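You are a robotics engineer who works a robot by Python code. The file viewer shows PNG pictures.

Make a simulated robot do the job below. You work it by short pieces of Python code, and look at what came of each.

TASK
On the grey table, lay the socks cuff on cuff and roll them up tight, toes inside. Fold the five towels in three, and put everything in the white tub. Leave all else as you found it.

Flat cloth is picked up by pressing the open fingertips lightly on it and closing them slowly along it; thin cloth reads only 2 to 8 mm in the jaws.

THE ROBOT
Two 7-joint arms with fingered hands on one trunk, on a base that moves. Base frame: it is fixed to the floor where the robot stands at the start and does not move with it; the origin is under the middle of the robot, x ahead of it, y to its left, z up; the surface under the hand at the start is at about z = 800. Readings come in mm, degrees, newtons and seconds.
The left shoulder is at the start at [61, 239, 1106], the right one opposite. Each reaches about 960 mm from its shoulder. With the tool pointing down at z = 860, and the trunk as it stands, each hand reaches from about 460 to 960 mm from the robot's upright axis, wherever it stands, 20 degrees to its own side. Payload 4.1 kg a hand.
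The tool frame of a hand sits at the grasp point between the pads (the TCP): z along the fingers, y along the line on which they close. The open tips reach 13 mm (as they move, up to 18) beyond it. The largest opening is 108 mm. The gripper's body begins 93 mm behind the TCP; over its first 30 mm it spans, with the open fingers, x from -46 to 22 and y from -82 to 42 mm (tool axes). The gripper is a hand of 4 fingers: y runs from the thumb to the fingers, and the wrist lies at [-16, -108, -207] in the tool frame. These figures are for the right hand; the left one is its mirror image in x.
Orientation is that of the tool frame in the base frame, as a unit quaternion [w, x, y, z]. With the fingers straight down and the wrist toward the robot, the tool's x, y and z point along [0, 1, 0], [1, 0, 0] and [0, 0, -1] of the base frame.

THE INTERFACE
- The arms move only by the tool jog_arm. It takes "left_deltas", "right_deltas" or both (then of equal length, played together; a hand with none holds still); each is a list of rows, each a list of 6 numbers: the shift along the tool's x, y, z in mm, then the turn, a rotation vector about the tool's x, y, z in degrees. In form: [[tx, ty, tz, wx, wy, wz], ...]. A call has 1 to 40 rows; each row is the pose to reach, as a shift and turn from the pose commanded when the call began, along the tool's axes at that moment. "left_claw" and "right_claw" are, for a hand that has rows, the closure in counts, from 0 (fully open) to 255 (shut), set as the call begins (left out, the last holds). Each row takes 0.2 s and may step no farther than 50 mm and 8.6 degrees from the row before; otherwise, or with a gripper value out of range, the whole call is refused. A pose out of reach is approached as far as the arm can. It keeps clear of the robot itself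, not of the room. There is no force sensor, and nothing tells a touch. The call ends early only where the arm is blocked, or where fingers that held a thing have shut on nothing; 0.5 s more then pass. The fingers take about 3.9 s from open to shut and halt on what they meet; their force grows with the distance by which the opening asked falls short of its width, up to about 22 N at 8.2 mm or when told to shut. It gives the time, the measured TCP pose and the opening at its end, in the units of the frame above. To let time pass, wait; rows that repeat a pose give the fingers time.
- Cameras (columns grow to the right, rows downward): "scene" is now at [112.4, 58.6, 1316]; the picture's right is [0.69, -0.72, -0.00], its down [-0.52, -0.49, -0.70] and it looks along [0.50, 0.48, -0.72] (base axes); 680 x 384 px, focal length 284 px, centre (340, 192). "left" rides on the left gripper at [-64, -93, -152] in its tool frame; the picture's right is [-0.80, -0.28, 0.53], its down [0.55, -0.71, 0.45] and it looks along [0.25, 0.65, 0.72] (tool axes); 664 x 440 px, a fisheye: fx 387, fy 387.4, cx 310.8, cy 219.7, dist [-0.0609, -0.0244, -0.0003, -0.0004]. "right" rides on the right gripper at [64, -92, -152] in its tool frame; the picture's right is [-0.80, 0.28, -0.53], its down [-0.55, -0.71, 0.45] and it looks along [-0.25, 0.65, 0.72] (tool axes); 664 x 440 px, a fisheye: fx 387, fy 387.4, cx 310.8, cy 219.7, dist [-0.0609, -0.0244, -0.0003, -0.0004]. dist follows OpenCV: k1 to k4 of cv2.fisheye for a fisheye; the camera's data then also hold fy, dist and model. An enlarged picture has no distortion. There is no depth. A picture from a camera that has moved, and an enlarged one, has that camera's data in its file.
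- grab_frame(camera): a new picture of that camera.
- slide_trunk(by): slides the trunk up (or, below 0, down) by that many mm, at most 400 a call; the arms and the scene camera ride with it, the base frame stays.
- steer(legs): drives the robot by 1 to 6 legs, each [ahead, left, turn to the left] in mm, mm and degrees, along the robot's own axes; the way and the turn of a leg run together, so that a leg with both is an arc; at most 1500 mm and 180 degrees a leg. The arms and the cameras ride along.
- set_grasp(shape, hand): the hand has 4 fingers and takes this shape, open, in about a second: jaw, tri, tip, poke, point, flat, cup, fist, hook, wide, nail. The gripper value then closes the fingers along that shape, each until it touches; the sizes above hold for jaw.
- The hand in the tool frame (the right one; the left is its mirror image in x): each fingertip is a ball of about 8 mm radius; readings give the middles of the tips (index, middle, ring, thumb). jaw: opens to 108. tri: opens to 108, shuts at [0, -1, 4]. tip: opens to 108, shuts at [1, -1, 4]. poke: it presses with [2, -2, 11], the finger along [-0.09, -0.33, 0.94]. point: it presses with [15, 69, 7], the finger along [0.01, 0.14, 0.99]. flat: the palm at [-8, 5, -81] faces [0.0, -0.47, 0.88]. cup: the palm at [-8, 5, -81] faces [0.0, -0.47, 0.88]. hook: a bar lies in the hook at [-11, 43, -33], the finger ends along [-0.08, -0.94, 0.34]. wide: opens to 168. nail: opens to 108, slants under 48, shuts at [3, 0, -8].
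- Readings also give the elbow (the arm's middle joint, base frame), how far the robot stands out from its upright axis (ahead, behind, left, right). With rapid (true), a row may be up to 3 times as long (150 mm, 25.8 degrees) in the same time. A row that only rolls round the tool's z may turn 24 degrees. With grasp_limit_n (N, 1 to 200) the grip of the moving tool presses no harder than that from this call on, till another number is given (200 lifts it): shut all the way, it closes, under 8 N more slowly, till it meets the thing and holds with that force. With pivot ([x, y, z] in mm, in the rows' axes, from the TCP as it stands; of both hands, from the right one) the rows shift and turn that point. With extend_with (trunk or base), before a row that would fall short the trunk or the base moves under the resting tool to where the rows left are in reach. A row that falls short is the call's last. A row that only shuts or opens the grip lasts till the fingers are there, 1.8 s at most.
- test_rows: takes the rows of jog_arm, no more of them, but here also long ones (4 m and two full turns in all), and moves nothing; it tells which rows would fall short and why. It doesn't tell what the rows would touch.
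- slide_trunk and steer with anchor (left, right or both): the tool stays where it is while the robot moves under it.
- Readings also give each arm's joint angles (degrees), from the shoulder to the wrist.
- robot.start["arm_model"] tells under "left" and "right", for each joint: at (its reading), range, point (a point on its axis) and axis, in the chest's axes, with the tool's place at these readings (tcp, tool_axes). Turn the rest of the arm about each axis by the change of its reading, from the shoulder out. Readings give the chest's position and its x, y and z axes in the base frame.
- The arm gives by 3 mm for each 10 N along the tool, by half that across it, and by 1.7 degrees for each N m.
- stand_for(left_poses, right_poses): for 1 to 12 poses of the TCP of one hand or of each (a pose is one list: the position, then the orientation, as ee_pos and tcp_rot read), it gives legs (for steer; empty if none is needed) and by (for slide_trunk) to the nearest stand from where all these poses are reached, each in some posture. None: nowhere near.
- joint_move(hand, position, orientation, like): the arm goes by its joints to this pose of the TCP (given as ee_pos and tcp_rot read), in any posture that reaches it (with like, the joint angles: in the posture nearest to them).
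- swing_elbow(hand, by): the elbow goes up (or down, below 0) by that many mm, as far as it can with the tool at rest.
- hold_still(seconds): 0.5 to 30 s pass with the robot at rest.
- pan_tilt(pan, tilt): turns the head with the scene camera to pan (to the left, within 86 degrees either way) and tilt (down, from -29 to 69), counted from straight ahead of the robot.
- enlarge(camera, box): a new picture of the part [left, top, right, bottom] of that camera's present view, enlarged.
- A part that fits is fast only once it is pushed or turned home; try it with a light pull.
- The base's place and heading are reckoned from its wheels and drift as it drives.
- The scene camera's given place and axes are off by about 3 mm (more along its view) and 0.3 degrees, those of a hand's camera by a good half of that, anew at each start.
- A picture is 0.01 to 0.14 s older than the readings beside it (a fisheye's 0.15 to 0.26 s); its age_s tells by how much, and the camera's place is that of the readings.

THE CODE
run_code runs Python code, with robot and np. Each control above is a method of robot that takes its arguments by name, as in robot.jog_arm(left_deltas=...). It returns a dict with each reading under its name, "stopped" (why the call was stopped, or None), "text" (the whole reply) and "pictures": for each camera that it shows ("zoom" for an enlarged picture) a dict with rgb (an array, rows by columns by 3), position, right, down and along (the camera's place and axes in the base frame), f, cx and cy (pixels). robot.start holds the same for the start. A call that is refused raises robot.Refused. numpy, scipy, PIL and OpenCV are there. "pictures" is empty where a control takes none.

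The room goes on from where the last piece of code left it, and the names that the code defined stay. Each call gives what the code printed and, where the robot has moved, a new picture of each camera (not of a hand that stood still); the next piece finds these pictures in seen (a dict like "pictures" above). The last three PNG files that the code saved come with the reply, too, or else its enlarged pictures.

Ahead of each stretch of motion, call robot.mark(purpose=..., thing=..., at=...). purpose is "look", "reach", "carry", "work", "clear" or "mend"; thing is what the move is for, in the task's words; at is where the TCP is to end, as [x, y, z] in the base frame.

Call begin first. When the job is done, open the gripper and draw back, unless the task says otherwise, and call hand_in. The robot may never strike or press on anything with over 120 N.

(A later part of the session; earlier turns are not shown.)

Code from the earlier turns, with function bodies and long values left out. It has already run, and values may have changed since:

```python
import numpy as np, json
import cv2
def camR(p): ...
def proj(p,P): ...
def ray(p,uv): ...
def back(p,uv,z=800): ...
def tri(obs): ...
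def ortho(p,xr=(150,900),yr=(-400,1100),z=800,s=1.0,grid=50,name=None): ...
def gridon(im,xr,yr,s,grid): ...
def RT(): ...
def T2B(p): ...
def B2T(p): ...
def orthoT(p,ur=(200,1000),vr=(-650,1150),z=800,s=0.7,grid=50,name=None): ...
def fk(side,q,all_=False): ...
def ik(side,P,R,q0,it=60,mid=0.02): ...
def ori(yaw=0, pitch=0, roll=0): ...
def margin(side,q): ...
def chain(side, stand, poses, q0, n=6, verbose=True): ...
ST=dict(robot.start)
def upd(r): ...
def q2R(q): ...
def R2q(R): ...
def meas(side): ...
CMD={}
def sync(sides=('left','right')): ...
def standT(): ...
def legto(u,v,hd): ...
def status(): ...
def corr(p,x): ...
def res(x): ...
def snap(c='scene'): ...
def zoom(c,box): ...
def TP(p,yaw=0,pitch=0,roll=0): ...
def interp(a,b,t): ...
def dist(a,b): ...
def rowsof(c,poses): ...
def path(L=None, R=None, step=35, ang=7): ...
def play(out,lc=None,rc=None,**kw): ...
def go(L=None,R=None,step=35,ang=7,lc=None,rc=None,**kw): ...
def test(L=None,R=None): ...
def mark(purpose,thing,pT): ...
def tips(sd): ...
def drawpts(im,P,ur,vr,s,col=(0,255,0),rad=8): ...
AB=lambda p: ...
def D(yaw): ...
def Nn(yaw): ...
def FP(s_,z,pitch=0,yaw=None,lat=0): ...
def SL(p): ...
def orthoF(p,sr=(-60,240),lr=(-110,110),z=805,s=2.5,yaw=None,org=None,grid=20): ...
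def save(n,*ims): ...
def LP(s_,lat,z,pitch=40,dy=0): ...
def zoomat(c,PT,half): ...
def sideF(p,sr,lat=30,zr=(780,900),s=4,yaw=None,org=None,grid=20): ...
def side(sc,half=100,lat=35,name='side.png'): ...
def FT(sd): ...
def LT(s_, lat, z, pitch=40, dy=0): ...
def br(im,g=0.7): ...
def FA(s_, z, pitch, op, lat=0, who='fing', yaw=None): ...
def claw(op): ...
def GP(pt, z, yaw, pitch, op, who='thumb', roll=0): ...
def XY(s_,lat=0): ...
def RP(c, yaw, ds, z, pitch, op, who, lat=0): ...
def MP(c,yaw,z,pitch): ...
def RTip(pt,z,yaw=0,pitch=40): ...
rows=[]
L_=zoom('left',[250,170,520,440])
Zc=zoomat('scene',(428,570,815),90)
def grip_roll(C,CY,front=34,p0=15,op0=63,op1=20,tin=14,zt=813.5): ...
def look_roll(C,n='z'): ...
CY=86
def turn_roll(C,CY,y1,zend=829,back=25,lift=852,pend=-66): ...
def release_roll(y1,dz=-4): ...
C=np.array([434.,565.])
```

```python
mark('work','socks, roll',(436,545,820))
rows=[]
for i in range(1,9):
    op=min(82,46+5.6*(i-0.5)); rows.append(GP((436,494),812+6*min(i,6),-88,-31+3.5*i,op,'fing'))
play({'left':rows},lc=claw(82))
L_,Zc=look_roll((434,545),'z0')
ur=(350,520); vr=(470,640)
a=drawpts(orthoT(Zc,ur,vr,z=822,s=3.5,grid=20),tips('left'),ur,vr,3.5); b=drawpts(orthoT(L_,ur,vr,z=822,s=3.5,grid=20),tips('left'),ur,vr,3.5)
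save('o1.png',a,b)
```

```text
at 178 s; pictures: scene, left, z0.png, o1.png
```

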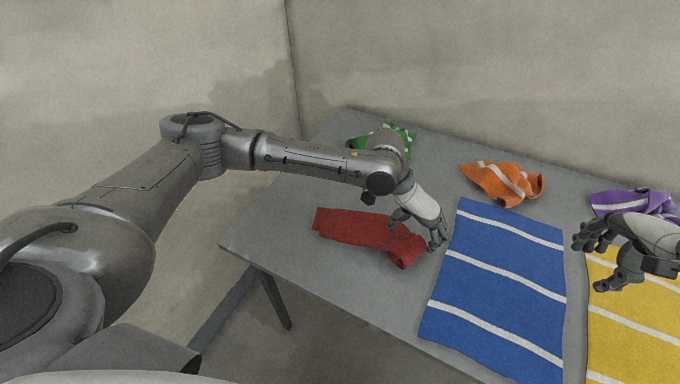

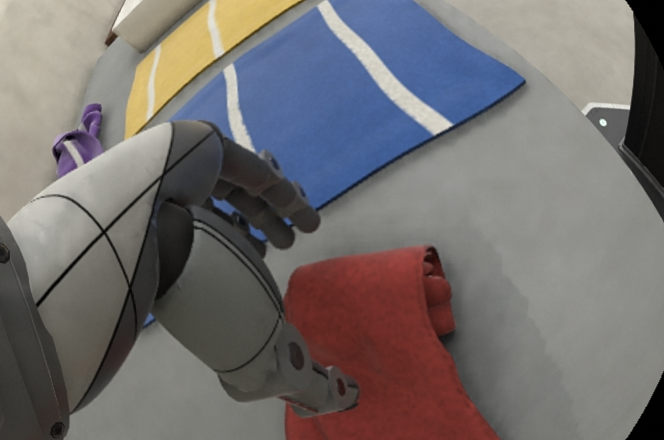

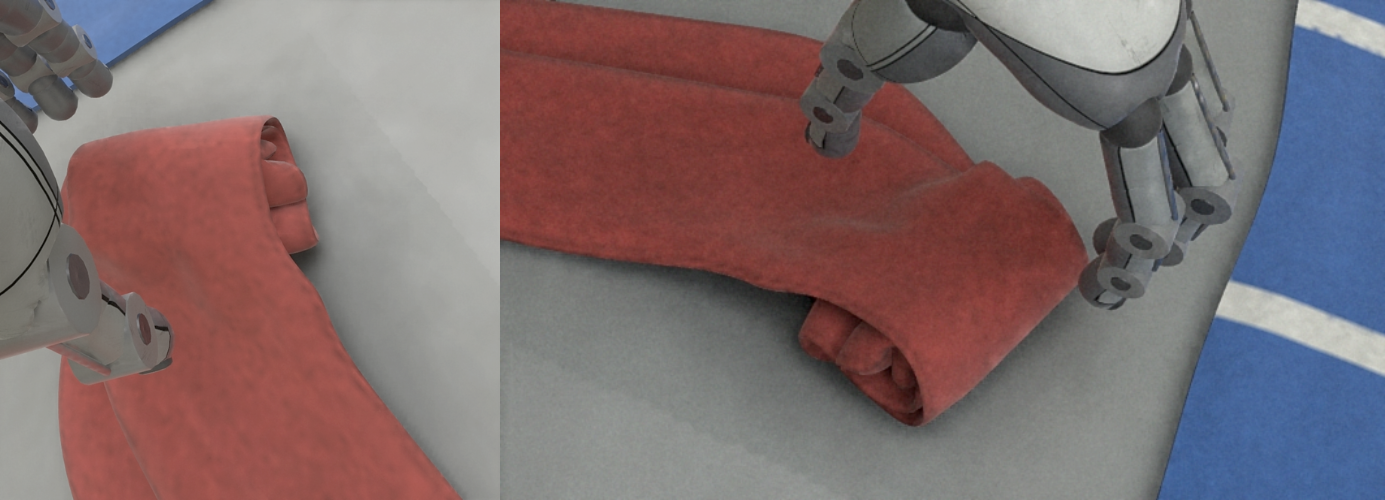

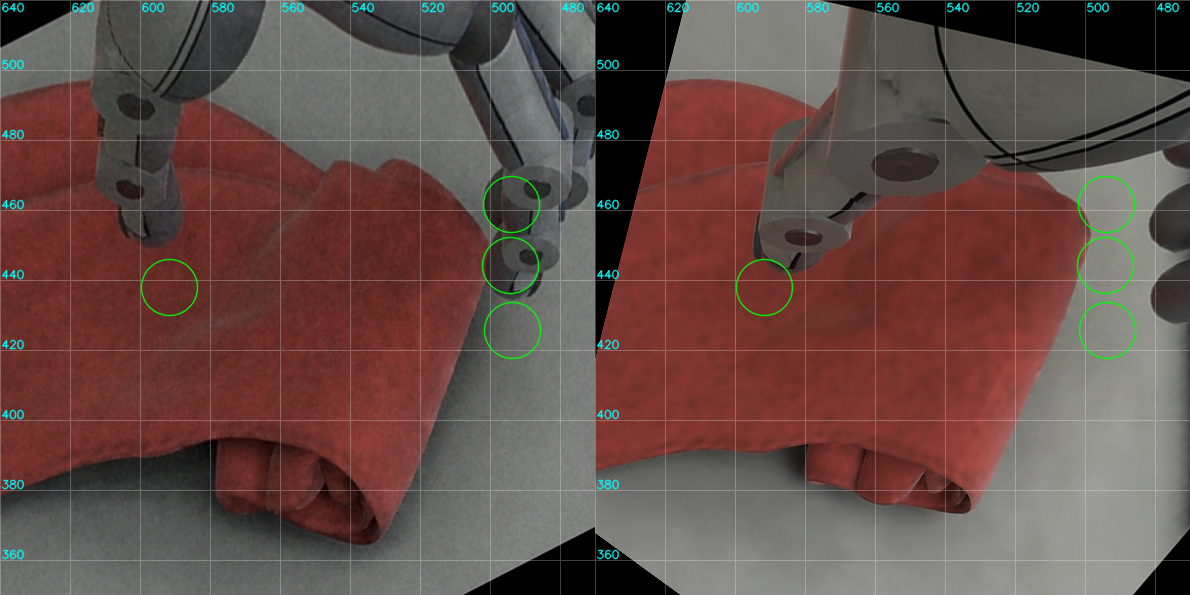

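```python
mark('work','socks, roll round the heel',(447,535,820))
go(L=[GP((454,595),845,78-180,2,82,'thumb'),GP((454,595),813,76-180,7,82,'thumb')],step=[12,11],ang=7)
print(tips('left'))
n=11; rows=[]
for i in range(n):
    t=(i+1)/n; op=max(22,82-5.6*(i+0.5))
    rows.append(GP((454-10*t,595-42*t),813+1.5*t,76+24*t-180,7+4*t,op,'thumb'))
play({'left':rows+[rows[-1]]},lc=claw(22))
print('open',ST['left_opening'],tips('left'))
L_,Zc=look_roll((434,545),'z0')
```

```text
[[421.1 502.7 825.8]
 [439.1 498.2 826.4]
 [456.  493.8 829.1]
 [459.6 593.3 815.4]]
open 13.3 [[439.4 521.5 822.9]
 [459.1 523.1 822.3]
 [473.2 532.5 825.1]
 [445.1 552.2 817.1]]
at 182 s; pictures: scene, left, z0.png
```

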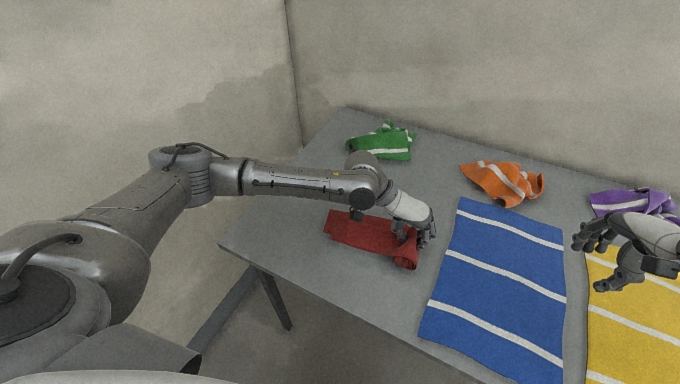

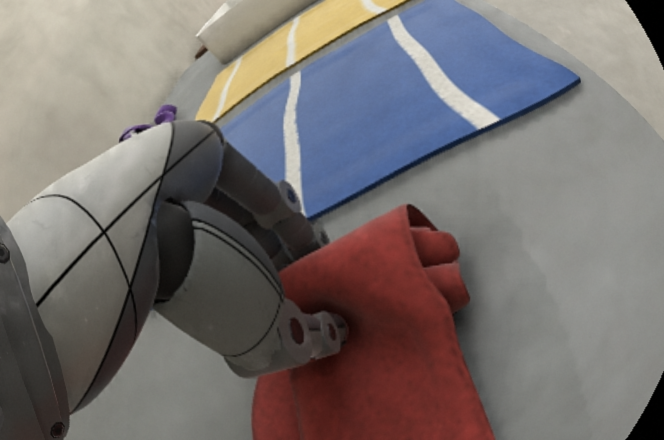

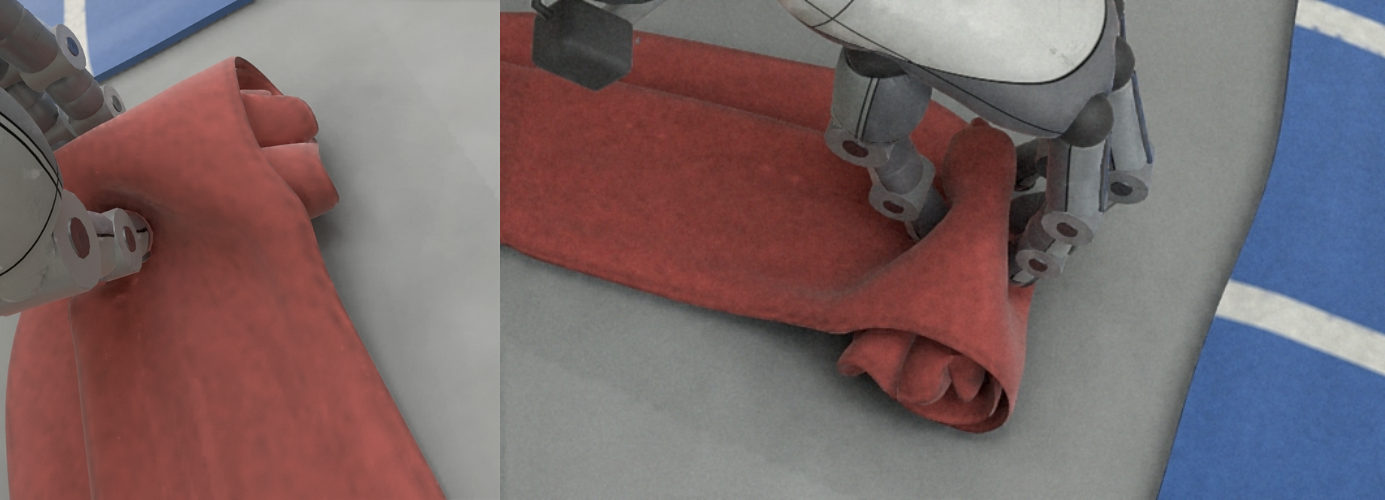

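```python
C=np.array([446.,540.])
mark('work','socks, roll',(444,555,830))
W=[MP(C,100,832,0),MP(C+10*D(100),100,846,-33),MP(C+22*D(100),101,843,-66),MP(C+16*D(100),101,831,-66)]
r=robot.test_rows(left_deltas=rowsof(CMD['left'],W)); assert 'every row is in reach' in r['text'], r['text']
go(L=W,step=10,ang=6.5); print('open',ST['left_opening'],tips('left'),B2T(meas('left')[0])-B2T(CMD['left'][0]))
look_roll((430,560),'z0');
```

```text
open 10.9 [[433.9 549.7 823.6]
 [452.2 553.  823.7]
 [469.3 554.5 831.5]
 [442.3 560.9 849.8]] [-1.2 -1.2  1.9]
at 186 s; pictures: scene, left, z0.png
```

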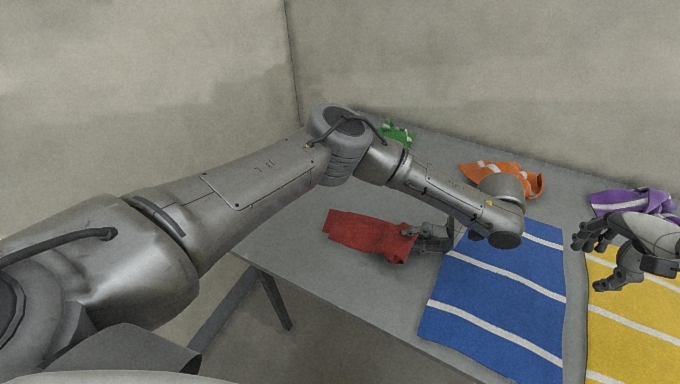

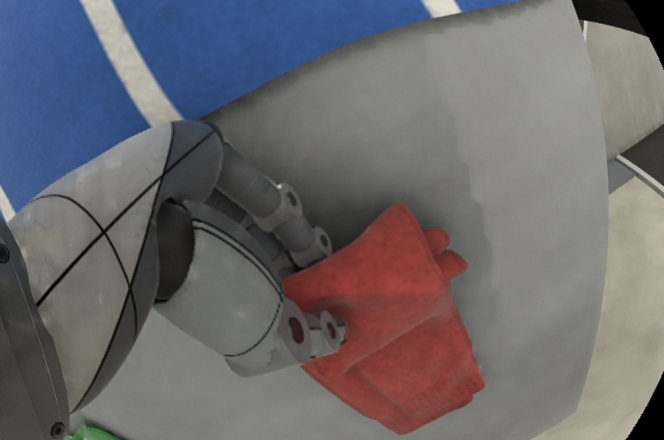

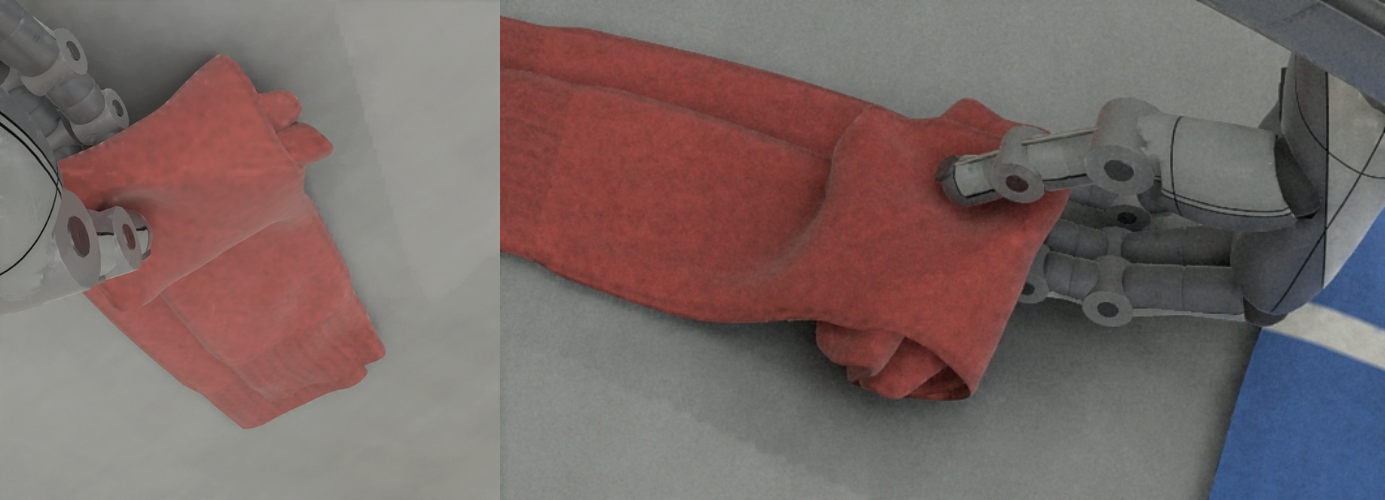

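```python
release_roll(101,dz=-5)
th=tips('left'); f=th[1]
rows=[]
for i in range(1,8):
    op=min(80,44+5.6*(i-0.5)); rows.append(GP((f[0]-8-2*i,f[1]-2),812+6*min(i,6),-79,-31+3.5*i,op,'fing'))
play({'left':rows},lc=claw(80))
L_,Zc=look_roll((425,555),'z0')
ur=(330,520); vr=(480,760)
Zw=zoomat('scene',(420,620,815),150)
a=drawpts(orthoT(Zw,ur,vr,z=822,s=3,grid=20),tips('left'),ur,vr,3); b=drawpts(orthoT(snap('left'),ur,vr,z=822,s=3,grid=20),tips('left'),ur,vr,3)
save('o1.png',a,b)
save('z1.png',br(zoomat('scene',(380,552,820),42)['rgb'],.7))
```

```text
open 42.9 [[442.8 509.1 812.6]
 [461.1 512.8 812.1]
 [479.  513.7 816. ]
 [445.2 562.3 845.7]]
at 190 s; pictures: scene, left, z0.png, o1.png, z1.png
```

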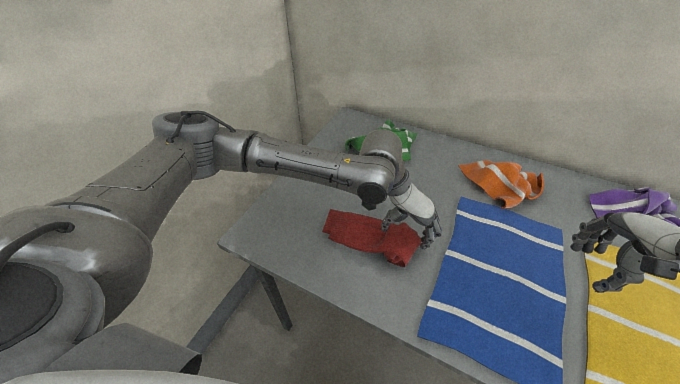

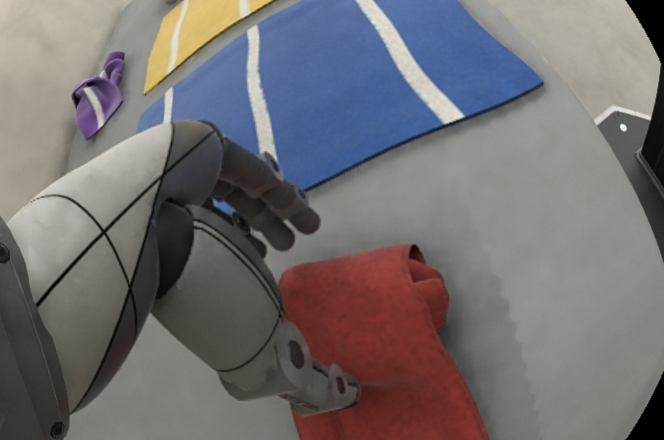

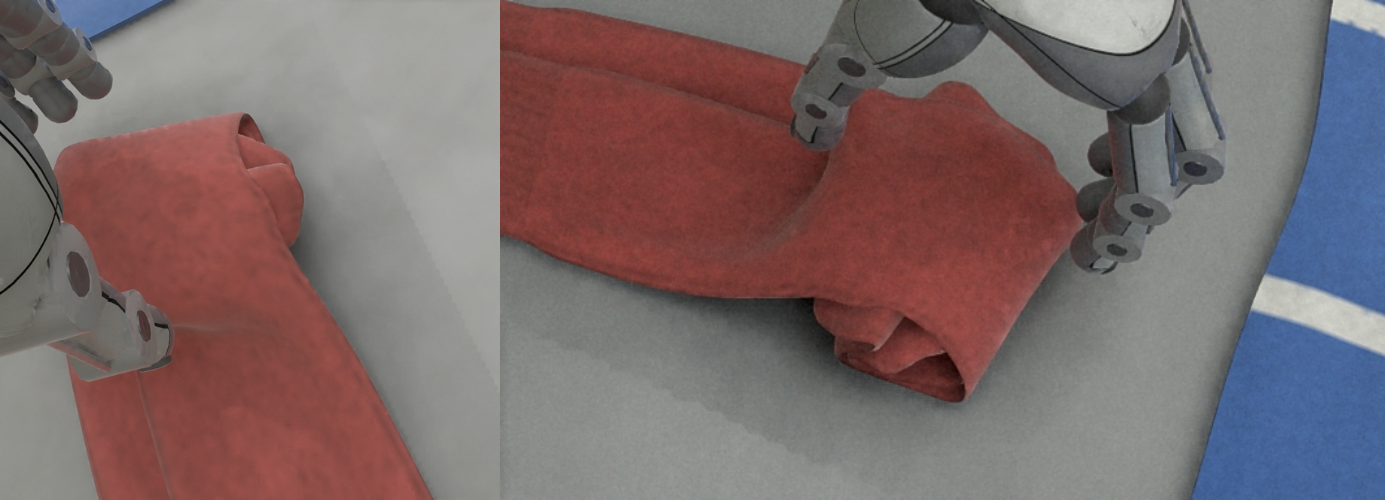

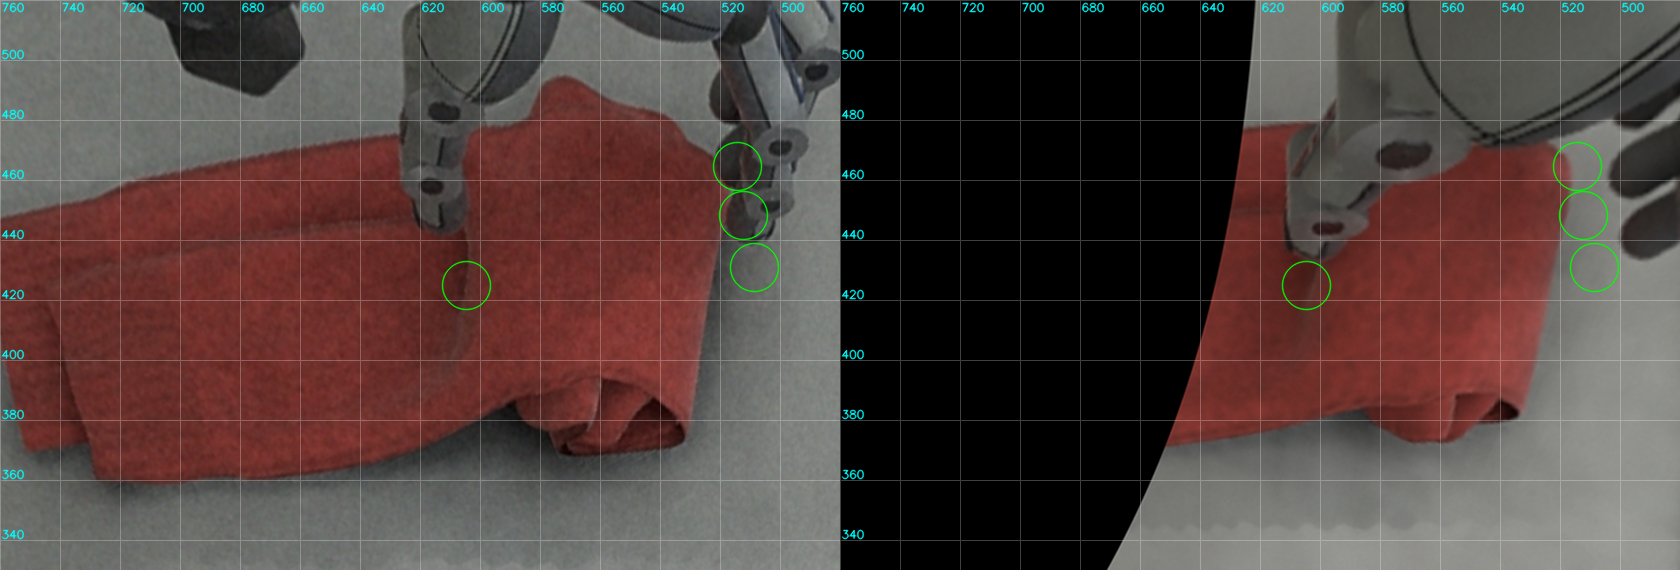

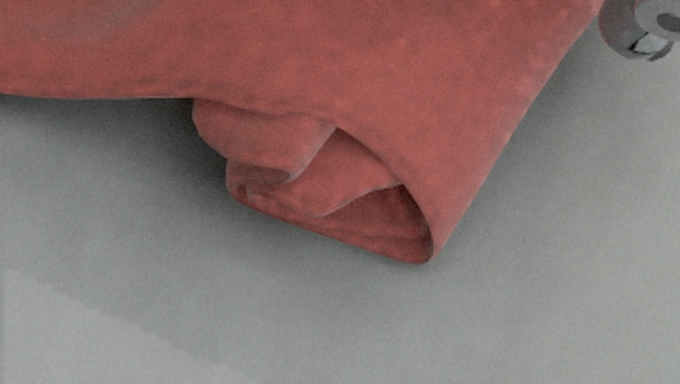

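```python
mark('work','socks, roll',(425,560,825))
go(L=[GP((422,608),840,94-180,3,80,'thumb'),GP((422,608),813,92-180,6,80,'thumb')],step=[12,11],ang=7)
n=11; rows=[]
for i in range(n):
    t=(i+1)/n; op=max(22,80-5.6*(i+0.5))
    rows.append(GP((422,608-30*t),813+1.5*t,92+6*t-180,6+4*t,op,'thumb'))
play({'left':rows+[rows[-1]]},lc=claw(22))
print('open',ST['left_opening'],tips('left'))
look_roll((422,565),'z0')
C=np.array([424.,563.])
W=[MP(C,98,834,0),MP(C+10*D(98),98,850,-33),MP(C+22*D(98),99,848,-66),MP(C+12*D(98),99,832,-66)]
r=robot.test_rows(left_deltas=rowsof(CMD['left'],W)); assert 'every row is in reach' in r['text'], r['text']
go(L=W,step=10,ang=6.5); print('open',ST['left_opening'],tips('left'),B2T(meas('left')[0])-B2T(CMD['left'][0]))
look_roll((422,585),'z1');
```

```text
open 14.8 [[417.9 544.6 820.9]
 [435.3 546.9 820.9]
 [451.5 555.7 822.8]
 [421.7 578.7 816.7]]
open 14.1 [[414.8 567.6 821.2]
 [432.5 570.4 823.5]
 [449.2 573.6 830.1]
 [421.4 580.8 853. ]] [-0.6 -0.9  1.4]
at 199 s; pictures: scene, left, z0.png, z1.png
```

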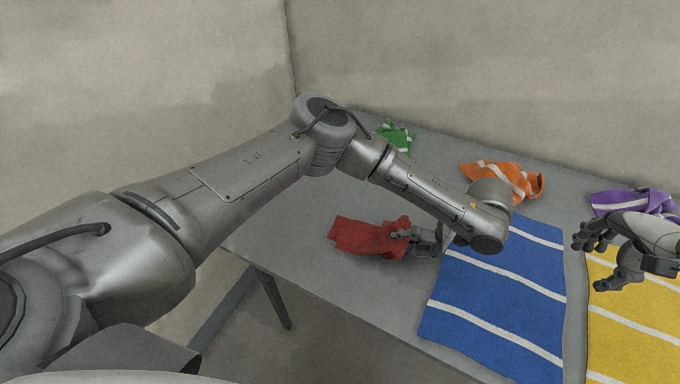

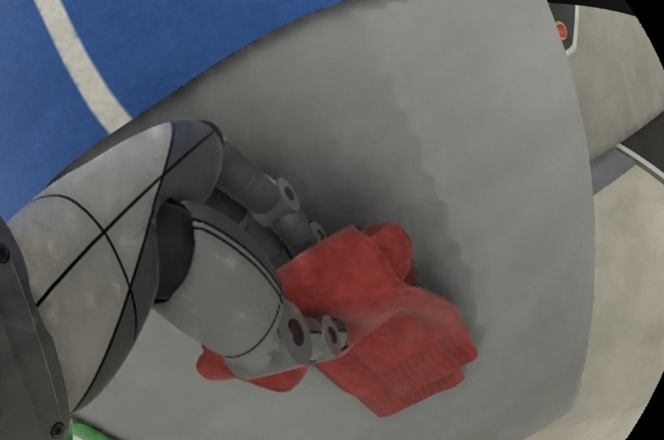

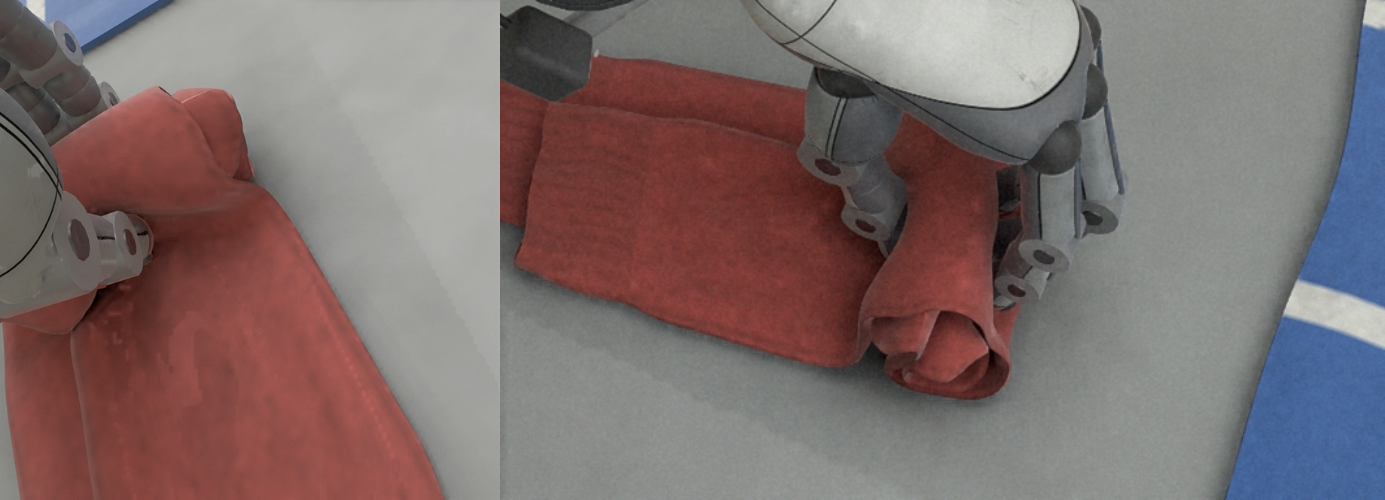

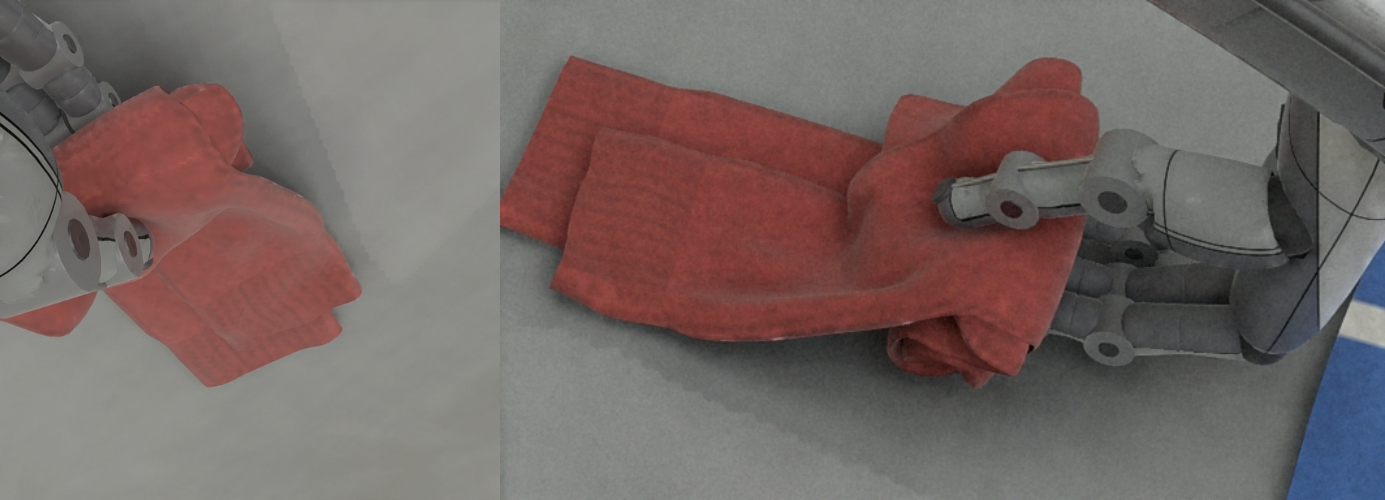

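```python
release_roll(99,dz=-5)
th=tips('left'); f=th[1]
rows=[]
for i in range(1,8):
    op=min(80,46+5.6*(i-0.5)); rows.append(GP((f[0]-8,f[1]-2),812+6*min(i,6),-81,-31+3.5*i,op,'fing'))
play({'left':rows},lc=claw(80))
L_,Zc=look_roll((420,580),'z0')
ur=(330,520); vr=(490,760)
Zw=zoomat('scene',(420,620,815),150)
a=drawpts(orthoT(Zw,ur,vr,z=825,s=3,grid=20),tips('left'),ur,vr,3); b=drawpts(orthoT(snap('left'),ur,vr,z=825,s=3,grid=20),tips('left'),ur,vr,3)
save('o1.png',a,b)
```

```text
open 47.2 [[420.2 526.5 814.8]
 [439.9 529.6 815. ]
 [456.6 529.1 817.9]
 [423.9 580.5 848.5]]
at 203 s; pictures: scene, left, z0.png, o1.png
```

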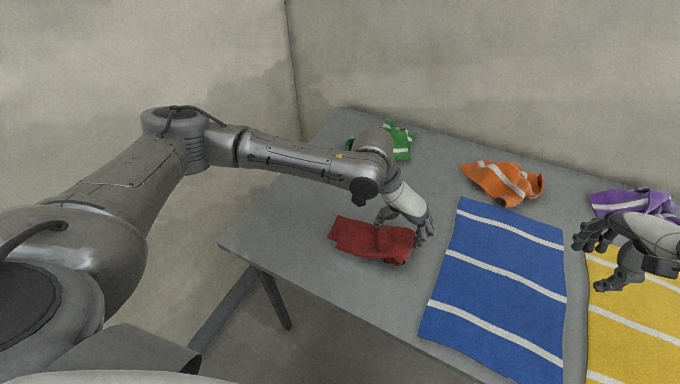

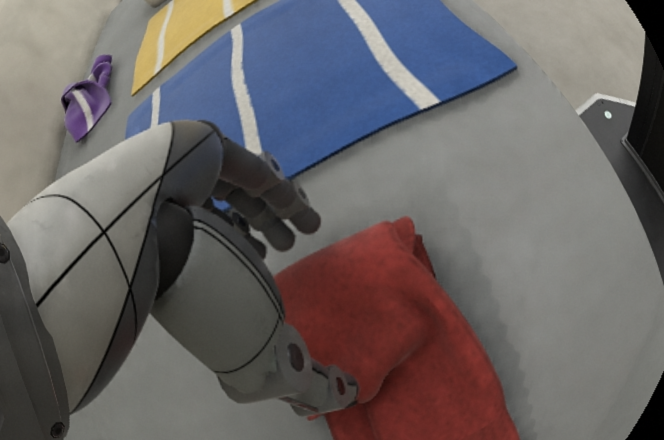

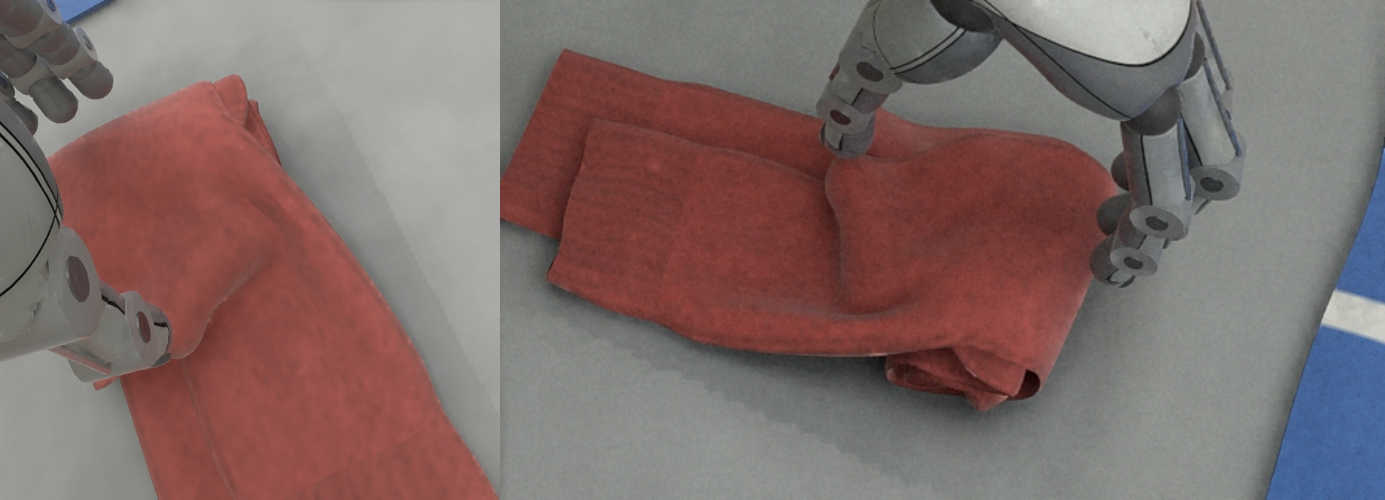

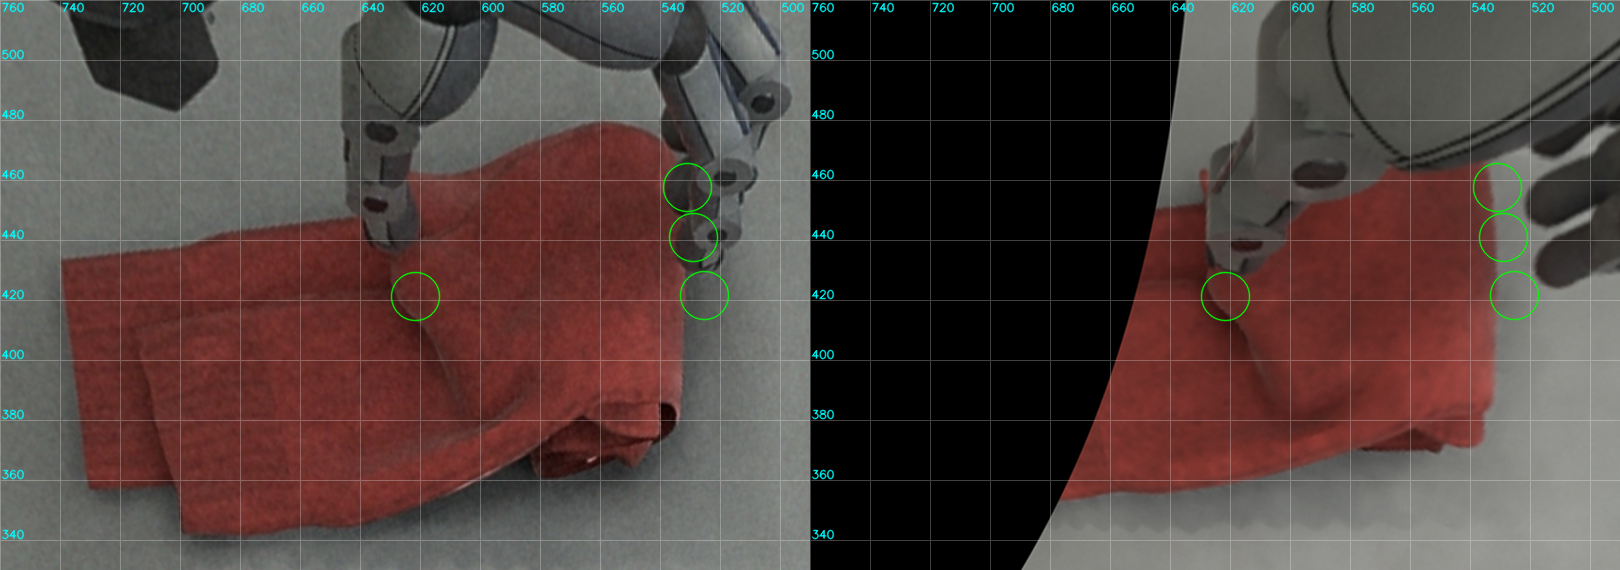

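```python
mark('work','socks, last turn of the roll',(420,590,900))
go(L=[GP((420,626),848,93-180,3,90,'thumb'),GP((422,634),838,92-180,3,92,'thumb'),GP((422,634),813.5,92-180,5,92,'thumb')],step=[12,8,11],ang=7,lc=claw(92))
print(ST['left_opening'],tips('left'))
n=12; rows=[]
for i in range(n):
    t=(i+1)/n; op=max(26,92-5.6*(i+0.5))
    rows.append(GP((422,634-36*t),813.5+5*t,92+3*t-180,5+2*t,op,'thumb'))
play({'left':rows+[rows[-1]]},lc=claw(26))
print('open',ST['left_opening'],tips('left'))
look_roll((420,585),'z0')
C=np.array([423.,578.])
go(L=[MP(C,95,850,10),MP(C+[0,15],95,905,22)],step=14,ang=6); print('open',ST['left_opening'])
L_=zoom('left',[250,170,520,440]); Zc=zoomat('scene',(420,600,870),100); save('z1.png',cv2.resize(br(L_['rgb']),(500,500)),cv2.resize(br(Zc['rgb'],.85),(885,500)))
save('z2.png',br(zoomat('right',(420,600,870),90)['rgb']))
```

```text
93.1 [[416.8 524.8 822.1]
 [434.7 526.9 822.8]
 [453.9 526.5 827.5]
 [427.1 632.9 815.5]]
open 16.9 [[415.5 561.5 823.2]
 [434.3 563.6 823.6]
 [451.5 570.3 826.6]
 [422.3 595.5 820.9]]
open 17.7
at 211 s; pictures: scene, left, z0.png, z1.png, z2.png
```

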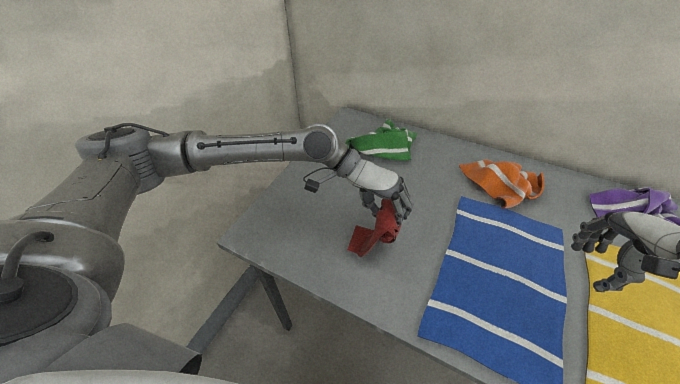

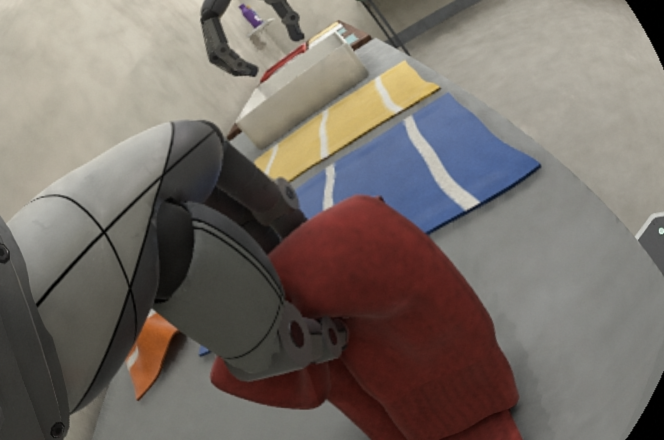

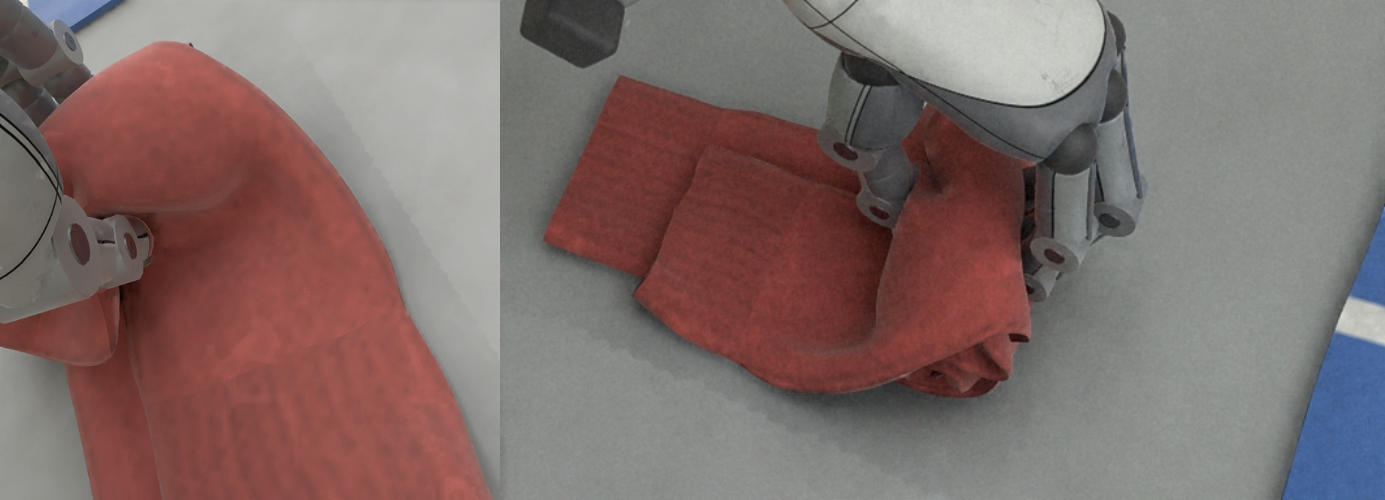

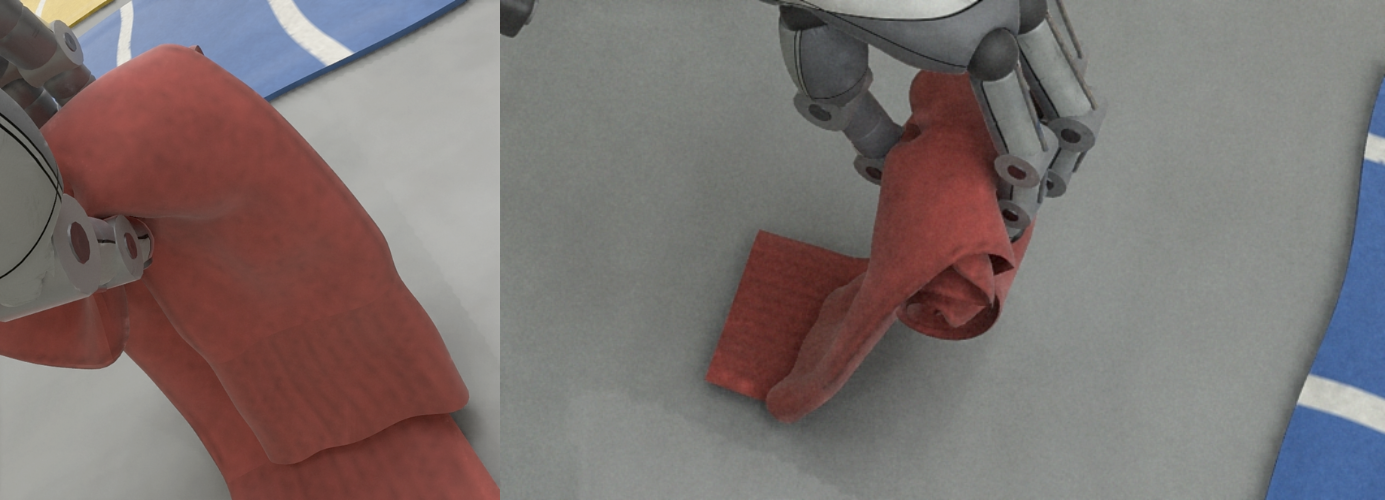

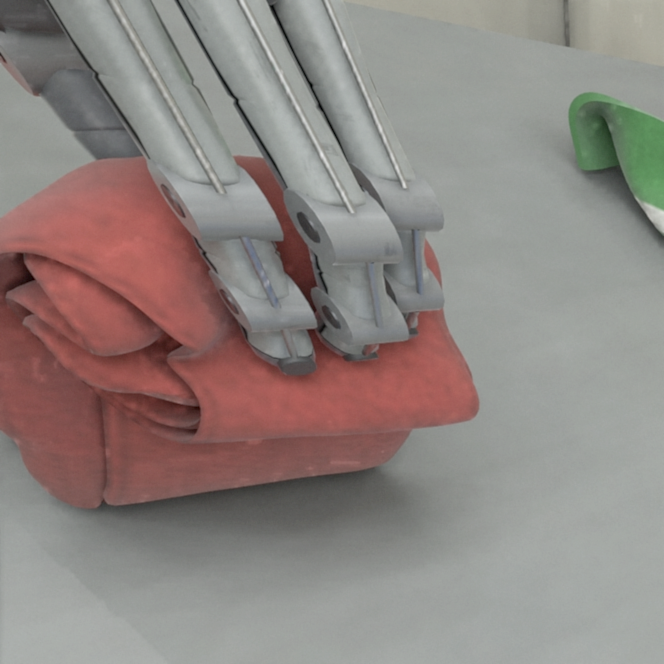

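```python
mark('work','socks, roll',(430,570,833))
C=np.array([425.,585.])
W=[MP(C+[2,2],95,890,0),MP(C+[4,-2],96,868,-33),MP(C+[6,-6],97,850,-66),MP(C+[7,-14],97,835,-66)]
r=robot.test_rows(left_deltas=rowsof(CMD['left'],W)); assert 'every row is in reach' in r['text'], r['text']
go(L=W,step=10,ang=6.5); print('open',ST['left_opening'],tips('left'),B2T(meas('left')[0])-B2T(CMD['left'][0]))
look_roll((425,585),'z1')
release_roll(97,dz=-5)
th=tips('left'); f=th[1]
rows=[]
for i in range(1,9):
    op=min(100,50+5.6*(i-0.5)); rows.append(GP((f[0]-8,f[1]-2),812+7*min(i,7),-83,-31+3.2*i,op,'fing'))
play({'left':rows},lc=claw(100))
L_,Zc=look_roll((420,590),'z0')
ur=(330,520); vr=(490,740)
Zw=zoomat('scene',(420,610,815),130)
a=drawpts(orthoT(Zw,ur,vr,z=815,s=3,grid=20),tips('left'),ur,vr,3); b=drawpts(orthoT(snap('left'),ur,vr,z=815,s=3,grid=20),tips('left'),ur,vr,3)
save('o1.png',a,b)
```

```text
open 17.7 [[423.  564.2 823.8]
 [441.8 566.3 824.4]
 [459.5 567.  830.2]
 [431.2 577.5 856.7]] [-0.8 -1.1  1.3]
open 49.6 [[429.  521.  817.6]
 [448.1 522.9 815.7]
 [465.2 522.3 820.5]
 [433.7 577.7 851.2]]
at 219 s; pictures: scene, left, z1.png, z0.png, o1.png
```

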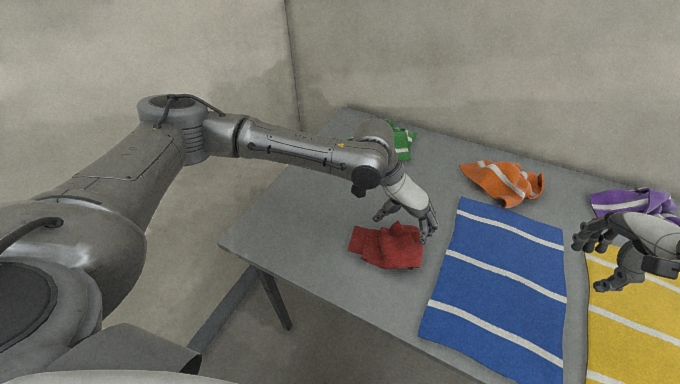

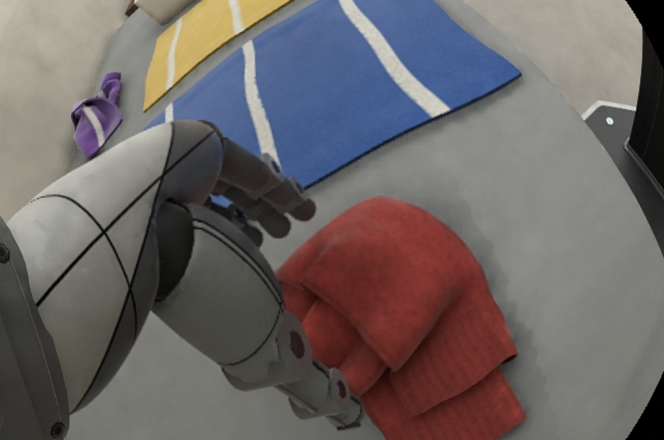

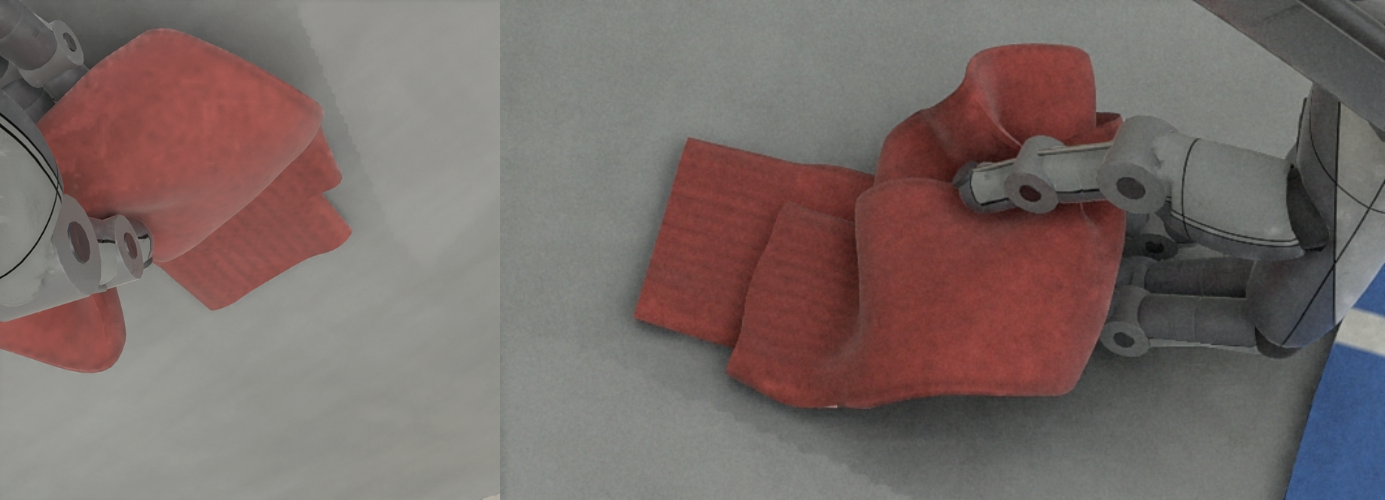

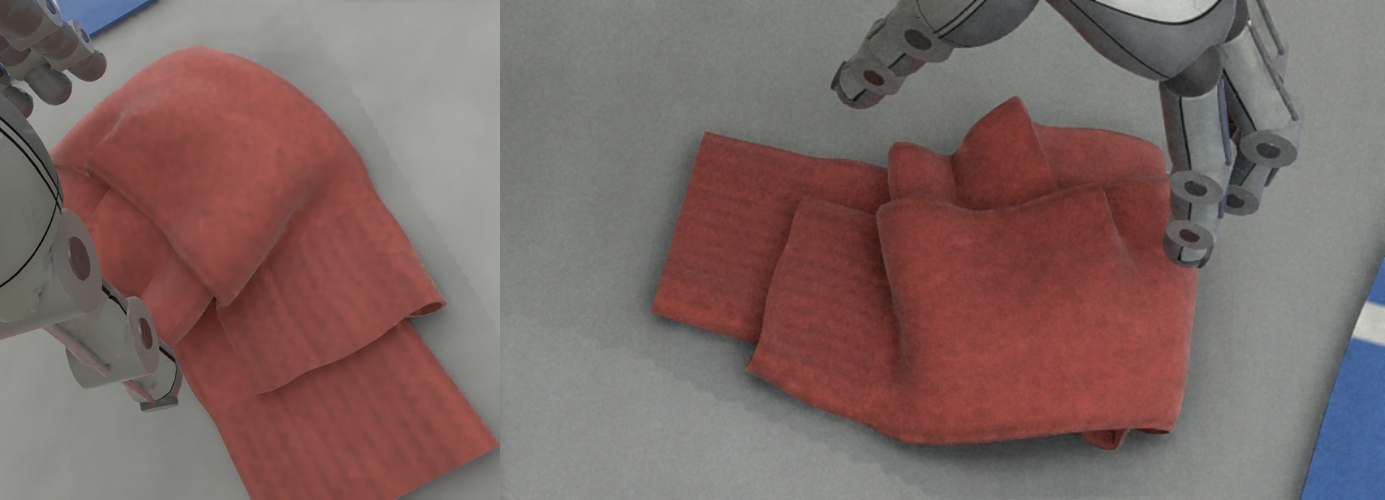

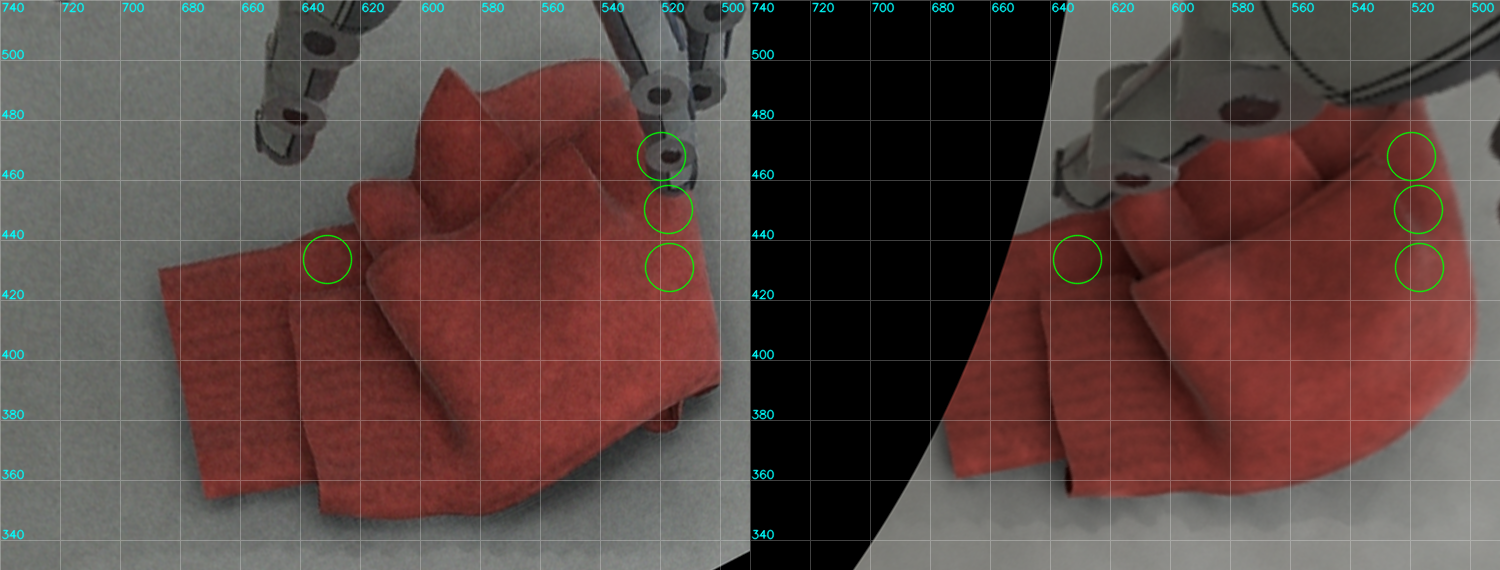

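```python
mark('mend','socks, slack outer turn',(400,700,1000))
W=[GP((383,660),850,-77,2,40,'thumb'),GP((383,660),810.5,-77,4,40,'thumb')]
go(L=W,step=[9,10],lc=claw(40))
print(ST['left_opening'],tips('left'))
n=8; rows=[GP((383+1.0*(i+1),660-4.3*(i+1)),809.5,-77,4,max(0,40-5.6*(i+0.5)),'thumb') for i in range(n)]
play({'left':rows+[rows[-1]]*2},lc=255,grasp_limit_n=12)
print(ST['left_opening'],tips('left'))
look_roll((400,610),'z0')
go(L=[TP((392,625,850),-77,4),TP((410,680,1000),-75,4)],step=[14,25])
status()
Zc=zoomat('scene',(420,640,900),170); save('z1.png',br(Zc['rgb'],.85)); save('z2.png',br(zoomat('right',(420,640,900),150)['rgb']))
```

```text
39.8 [[385.2 603.  813.1]
 [404.  608.2 815.1]
 [420.  611.5 819.1]
 [383.3 660.4 812. ]]
0.0 [[384.2 612.1 812. ]
 [402.4 615.8 812.8]
 [418.5 622.8 816.4]
 [389.6 629.  812.6]]
t 227.3 stand [-92.9 476.1   9.4] chest z 1224.3 out [580.0, 290.0, 600.0, 680.0]
left [ 409.   679.2 1001.6] yaw -75 pitch 4 open 0.0 cmd-err [-1.  -0.8  1.6] q [ 66.  68. -64. 127.  97. -48. -16.] elb [ 156. 1054. 1227.]
right [ 418.3  258.  1000.6] yaw 15 pitch 0 open 53.9 cmd-err [-1.7 -2.   0.6] q [  59.   95.  -61.  135. -118.   57. -118.] elb [ 196.  -84. 1302.]
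at 228 s; pictures: scene, left, z0.png, z1.png, z2.png
```

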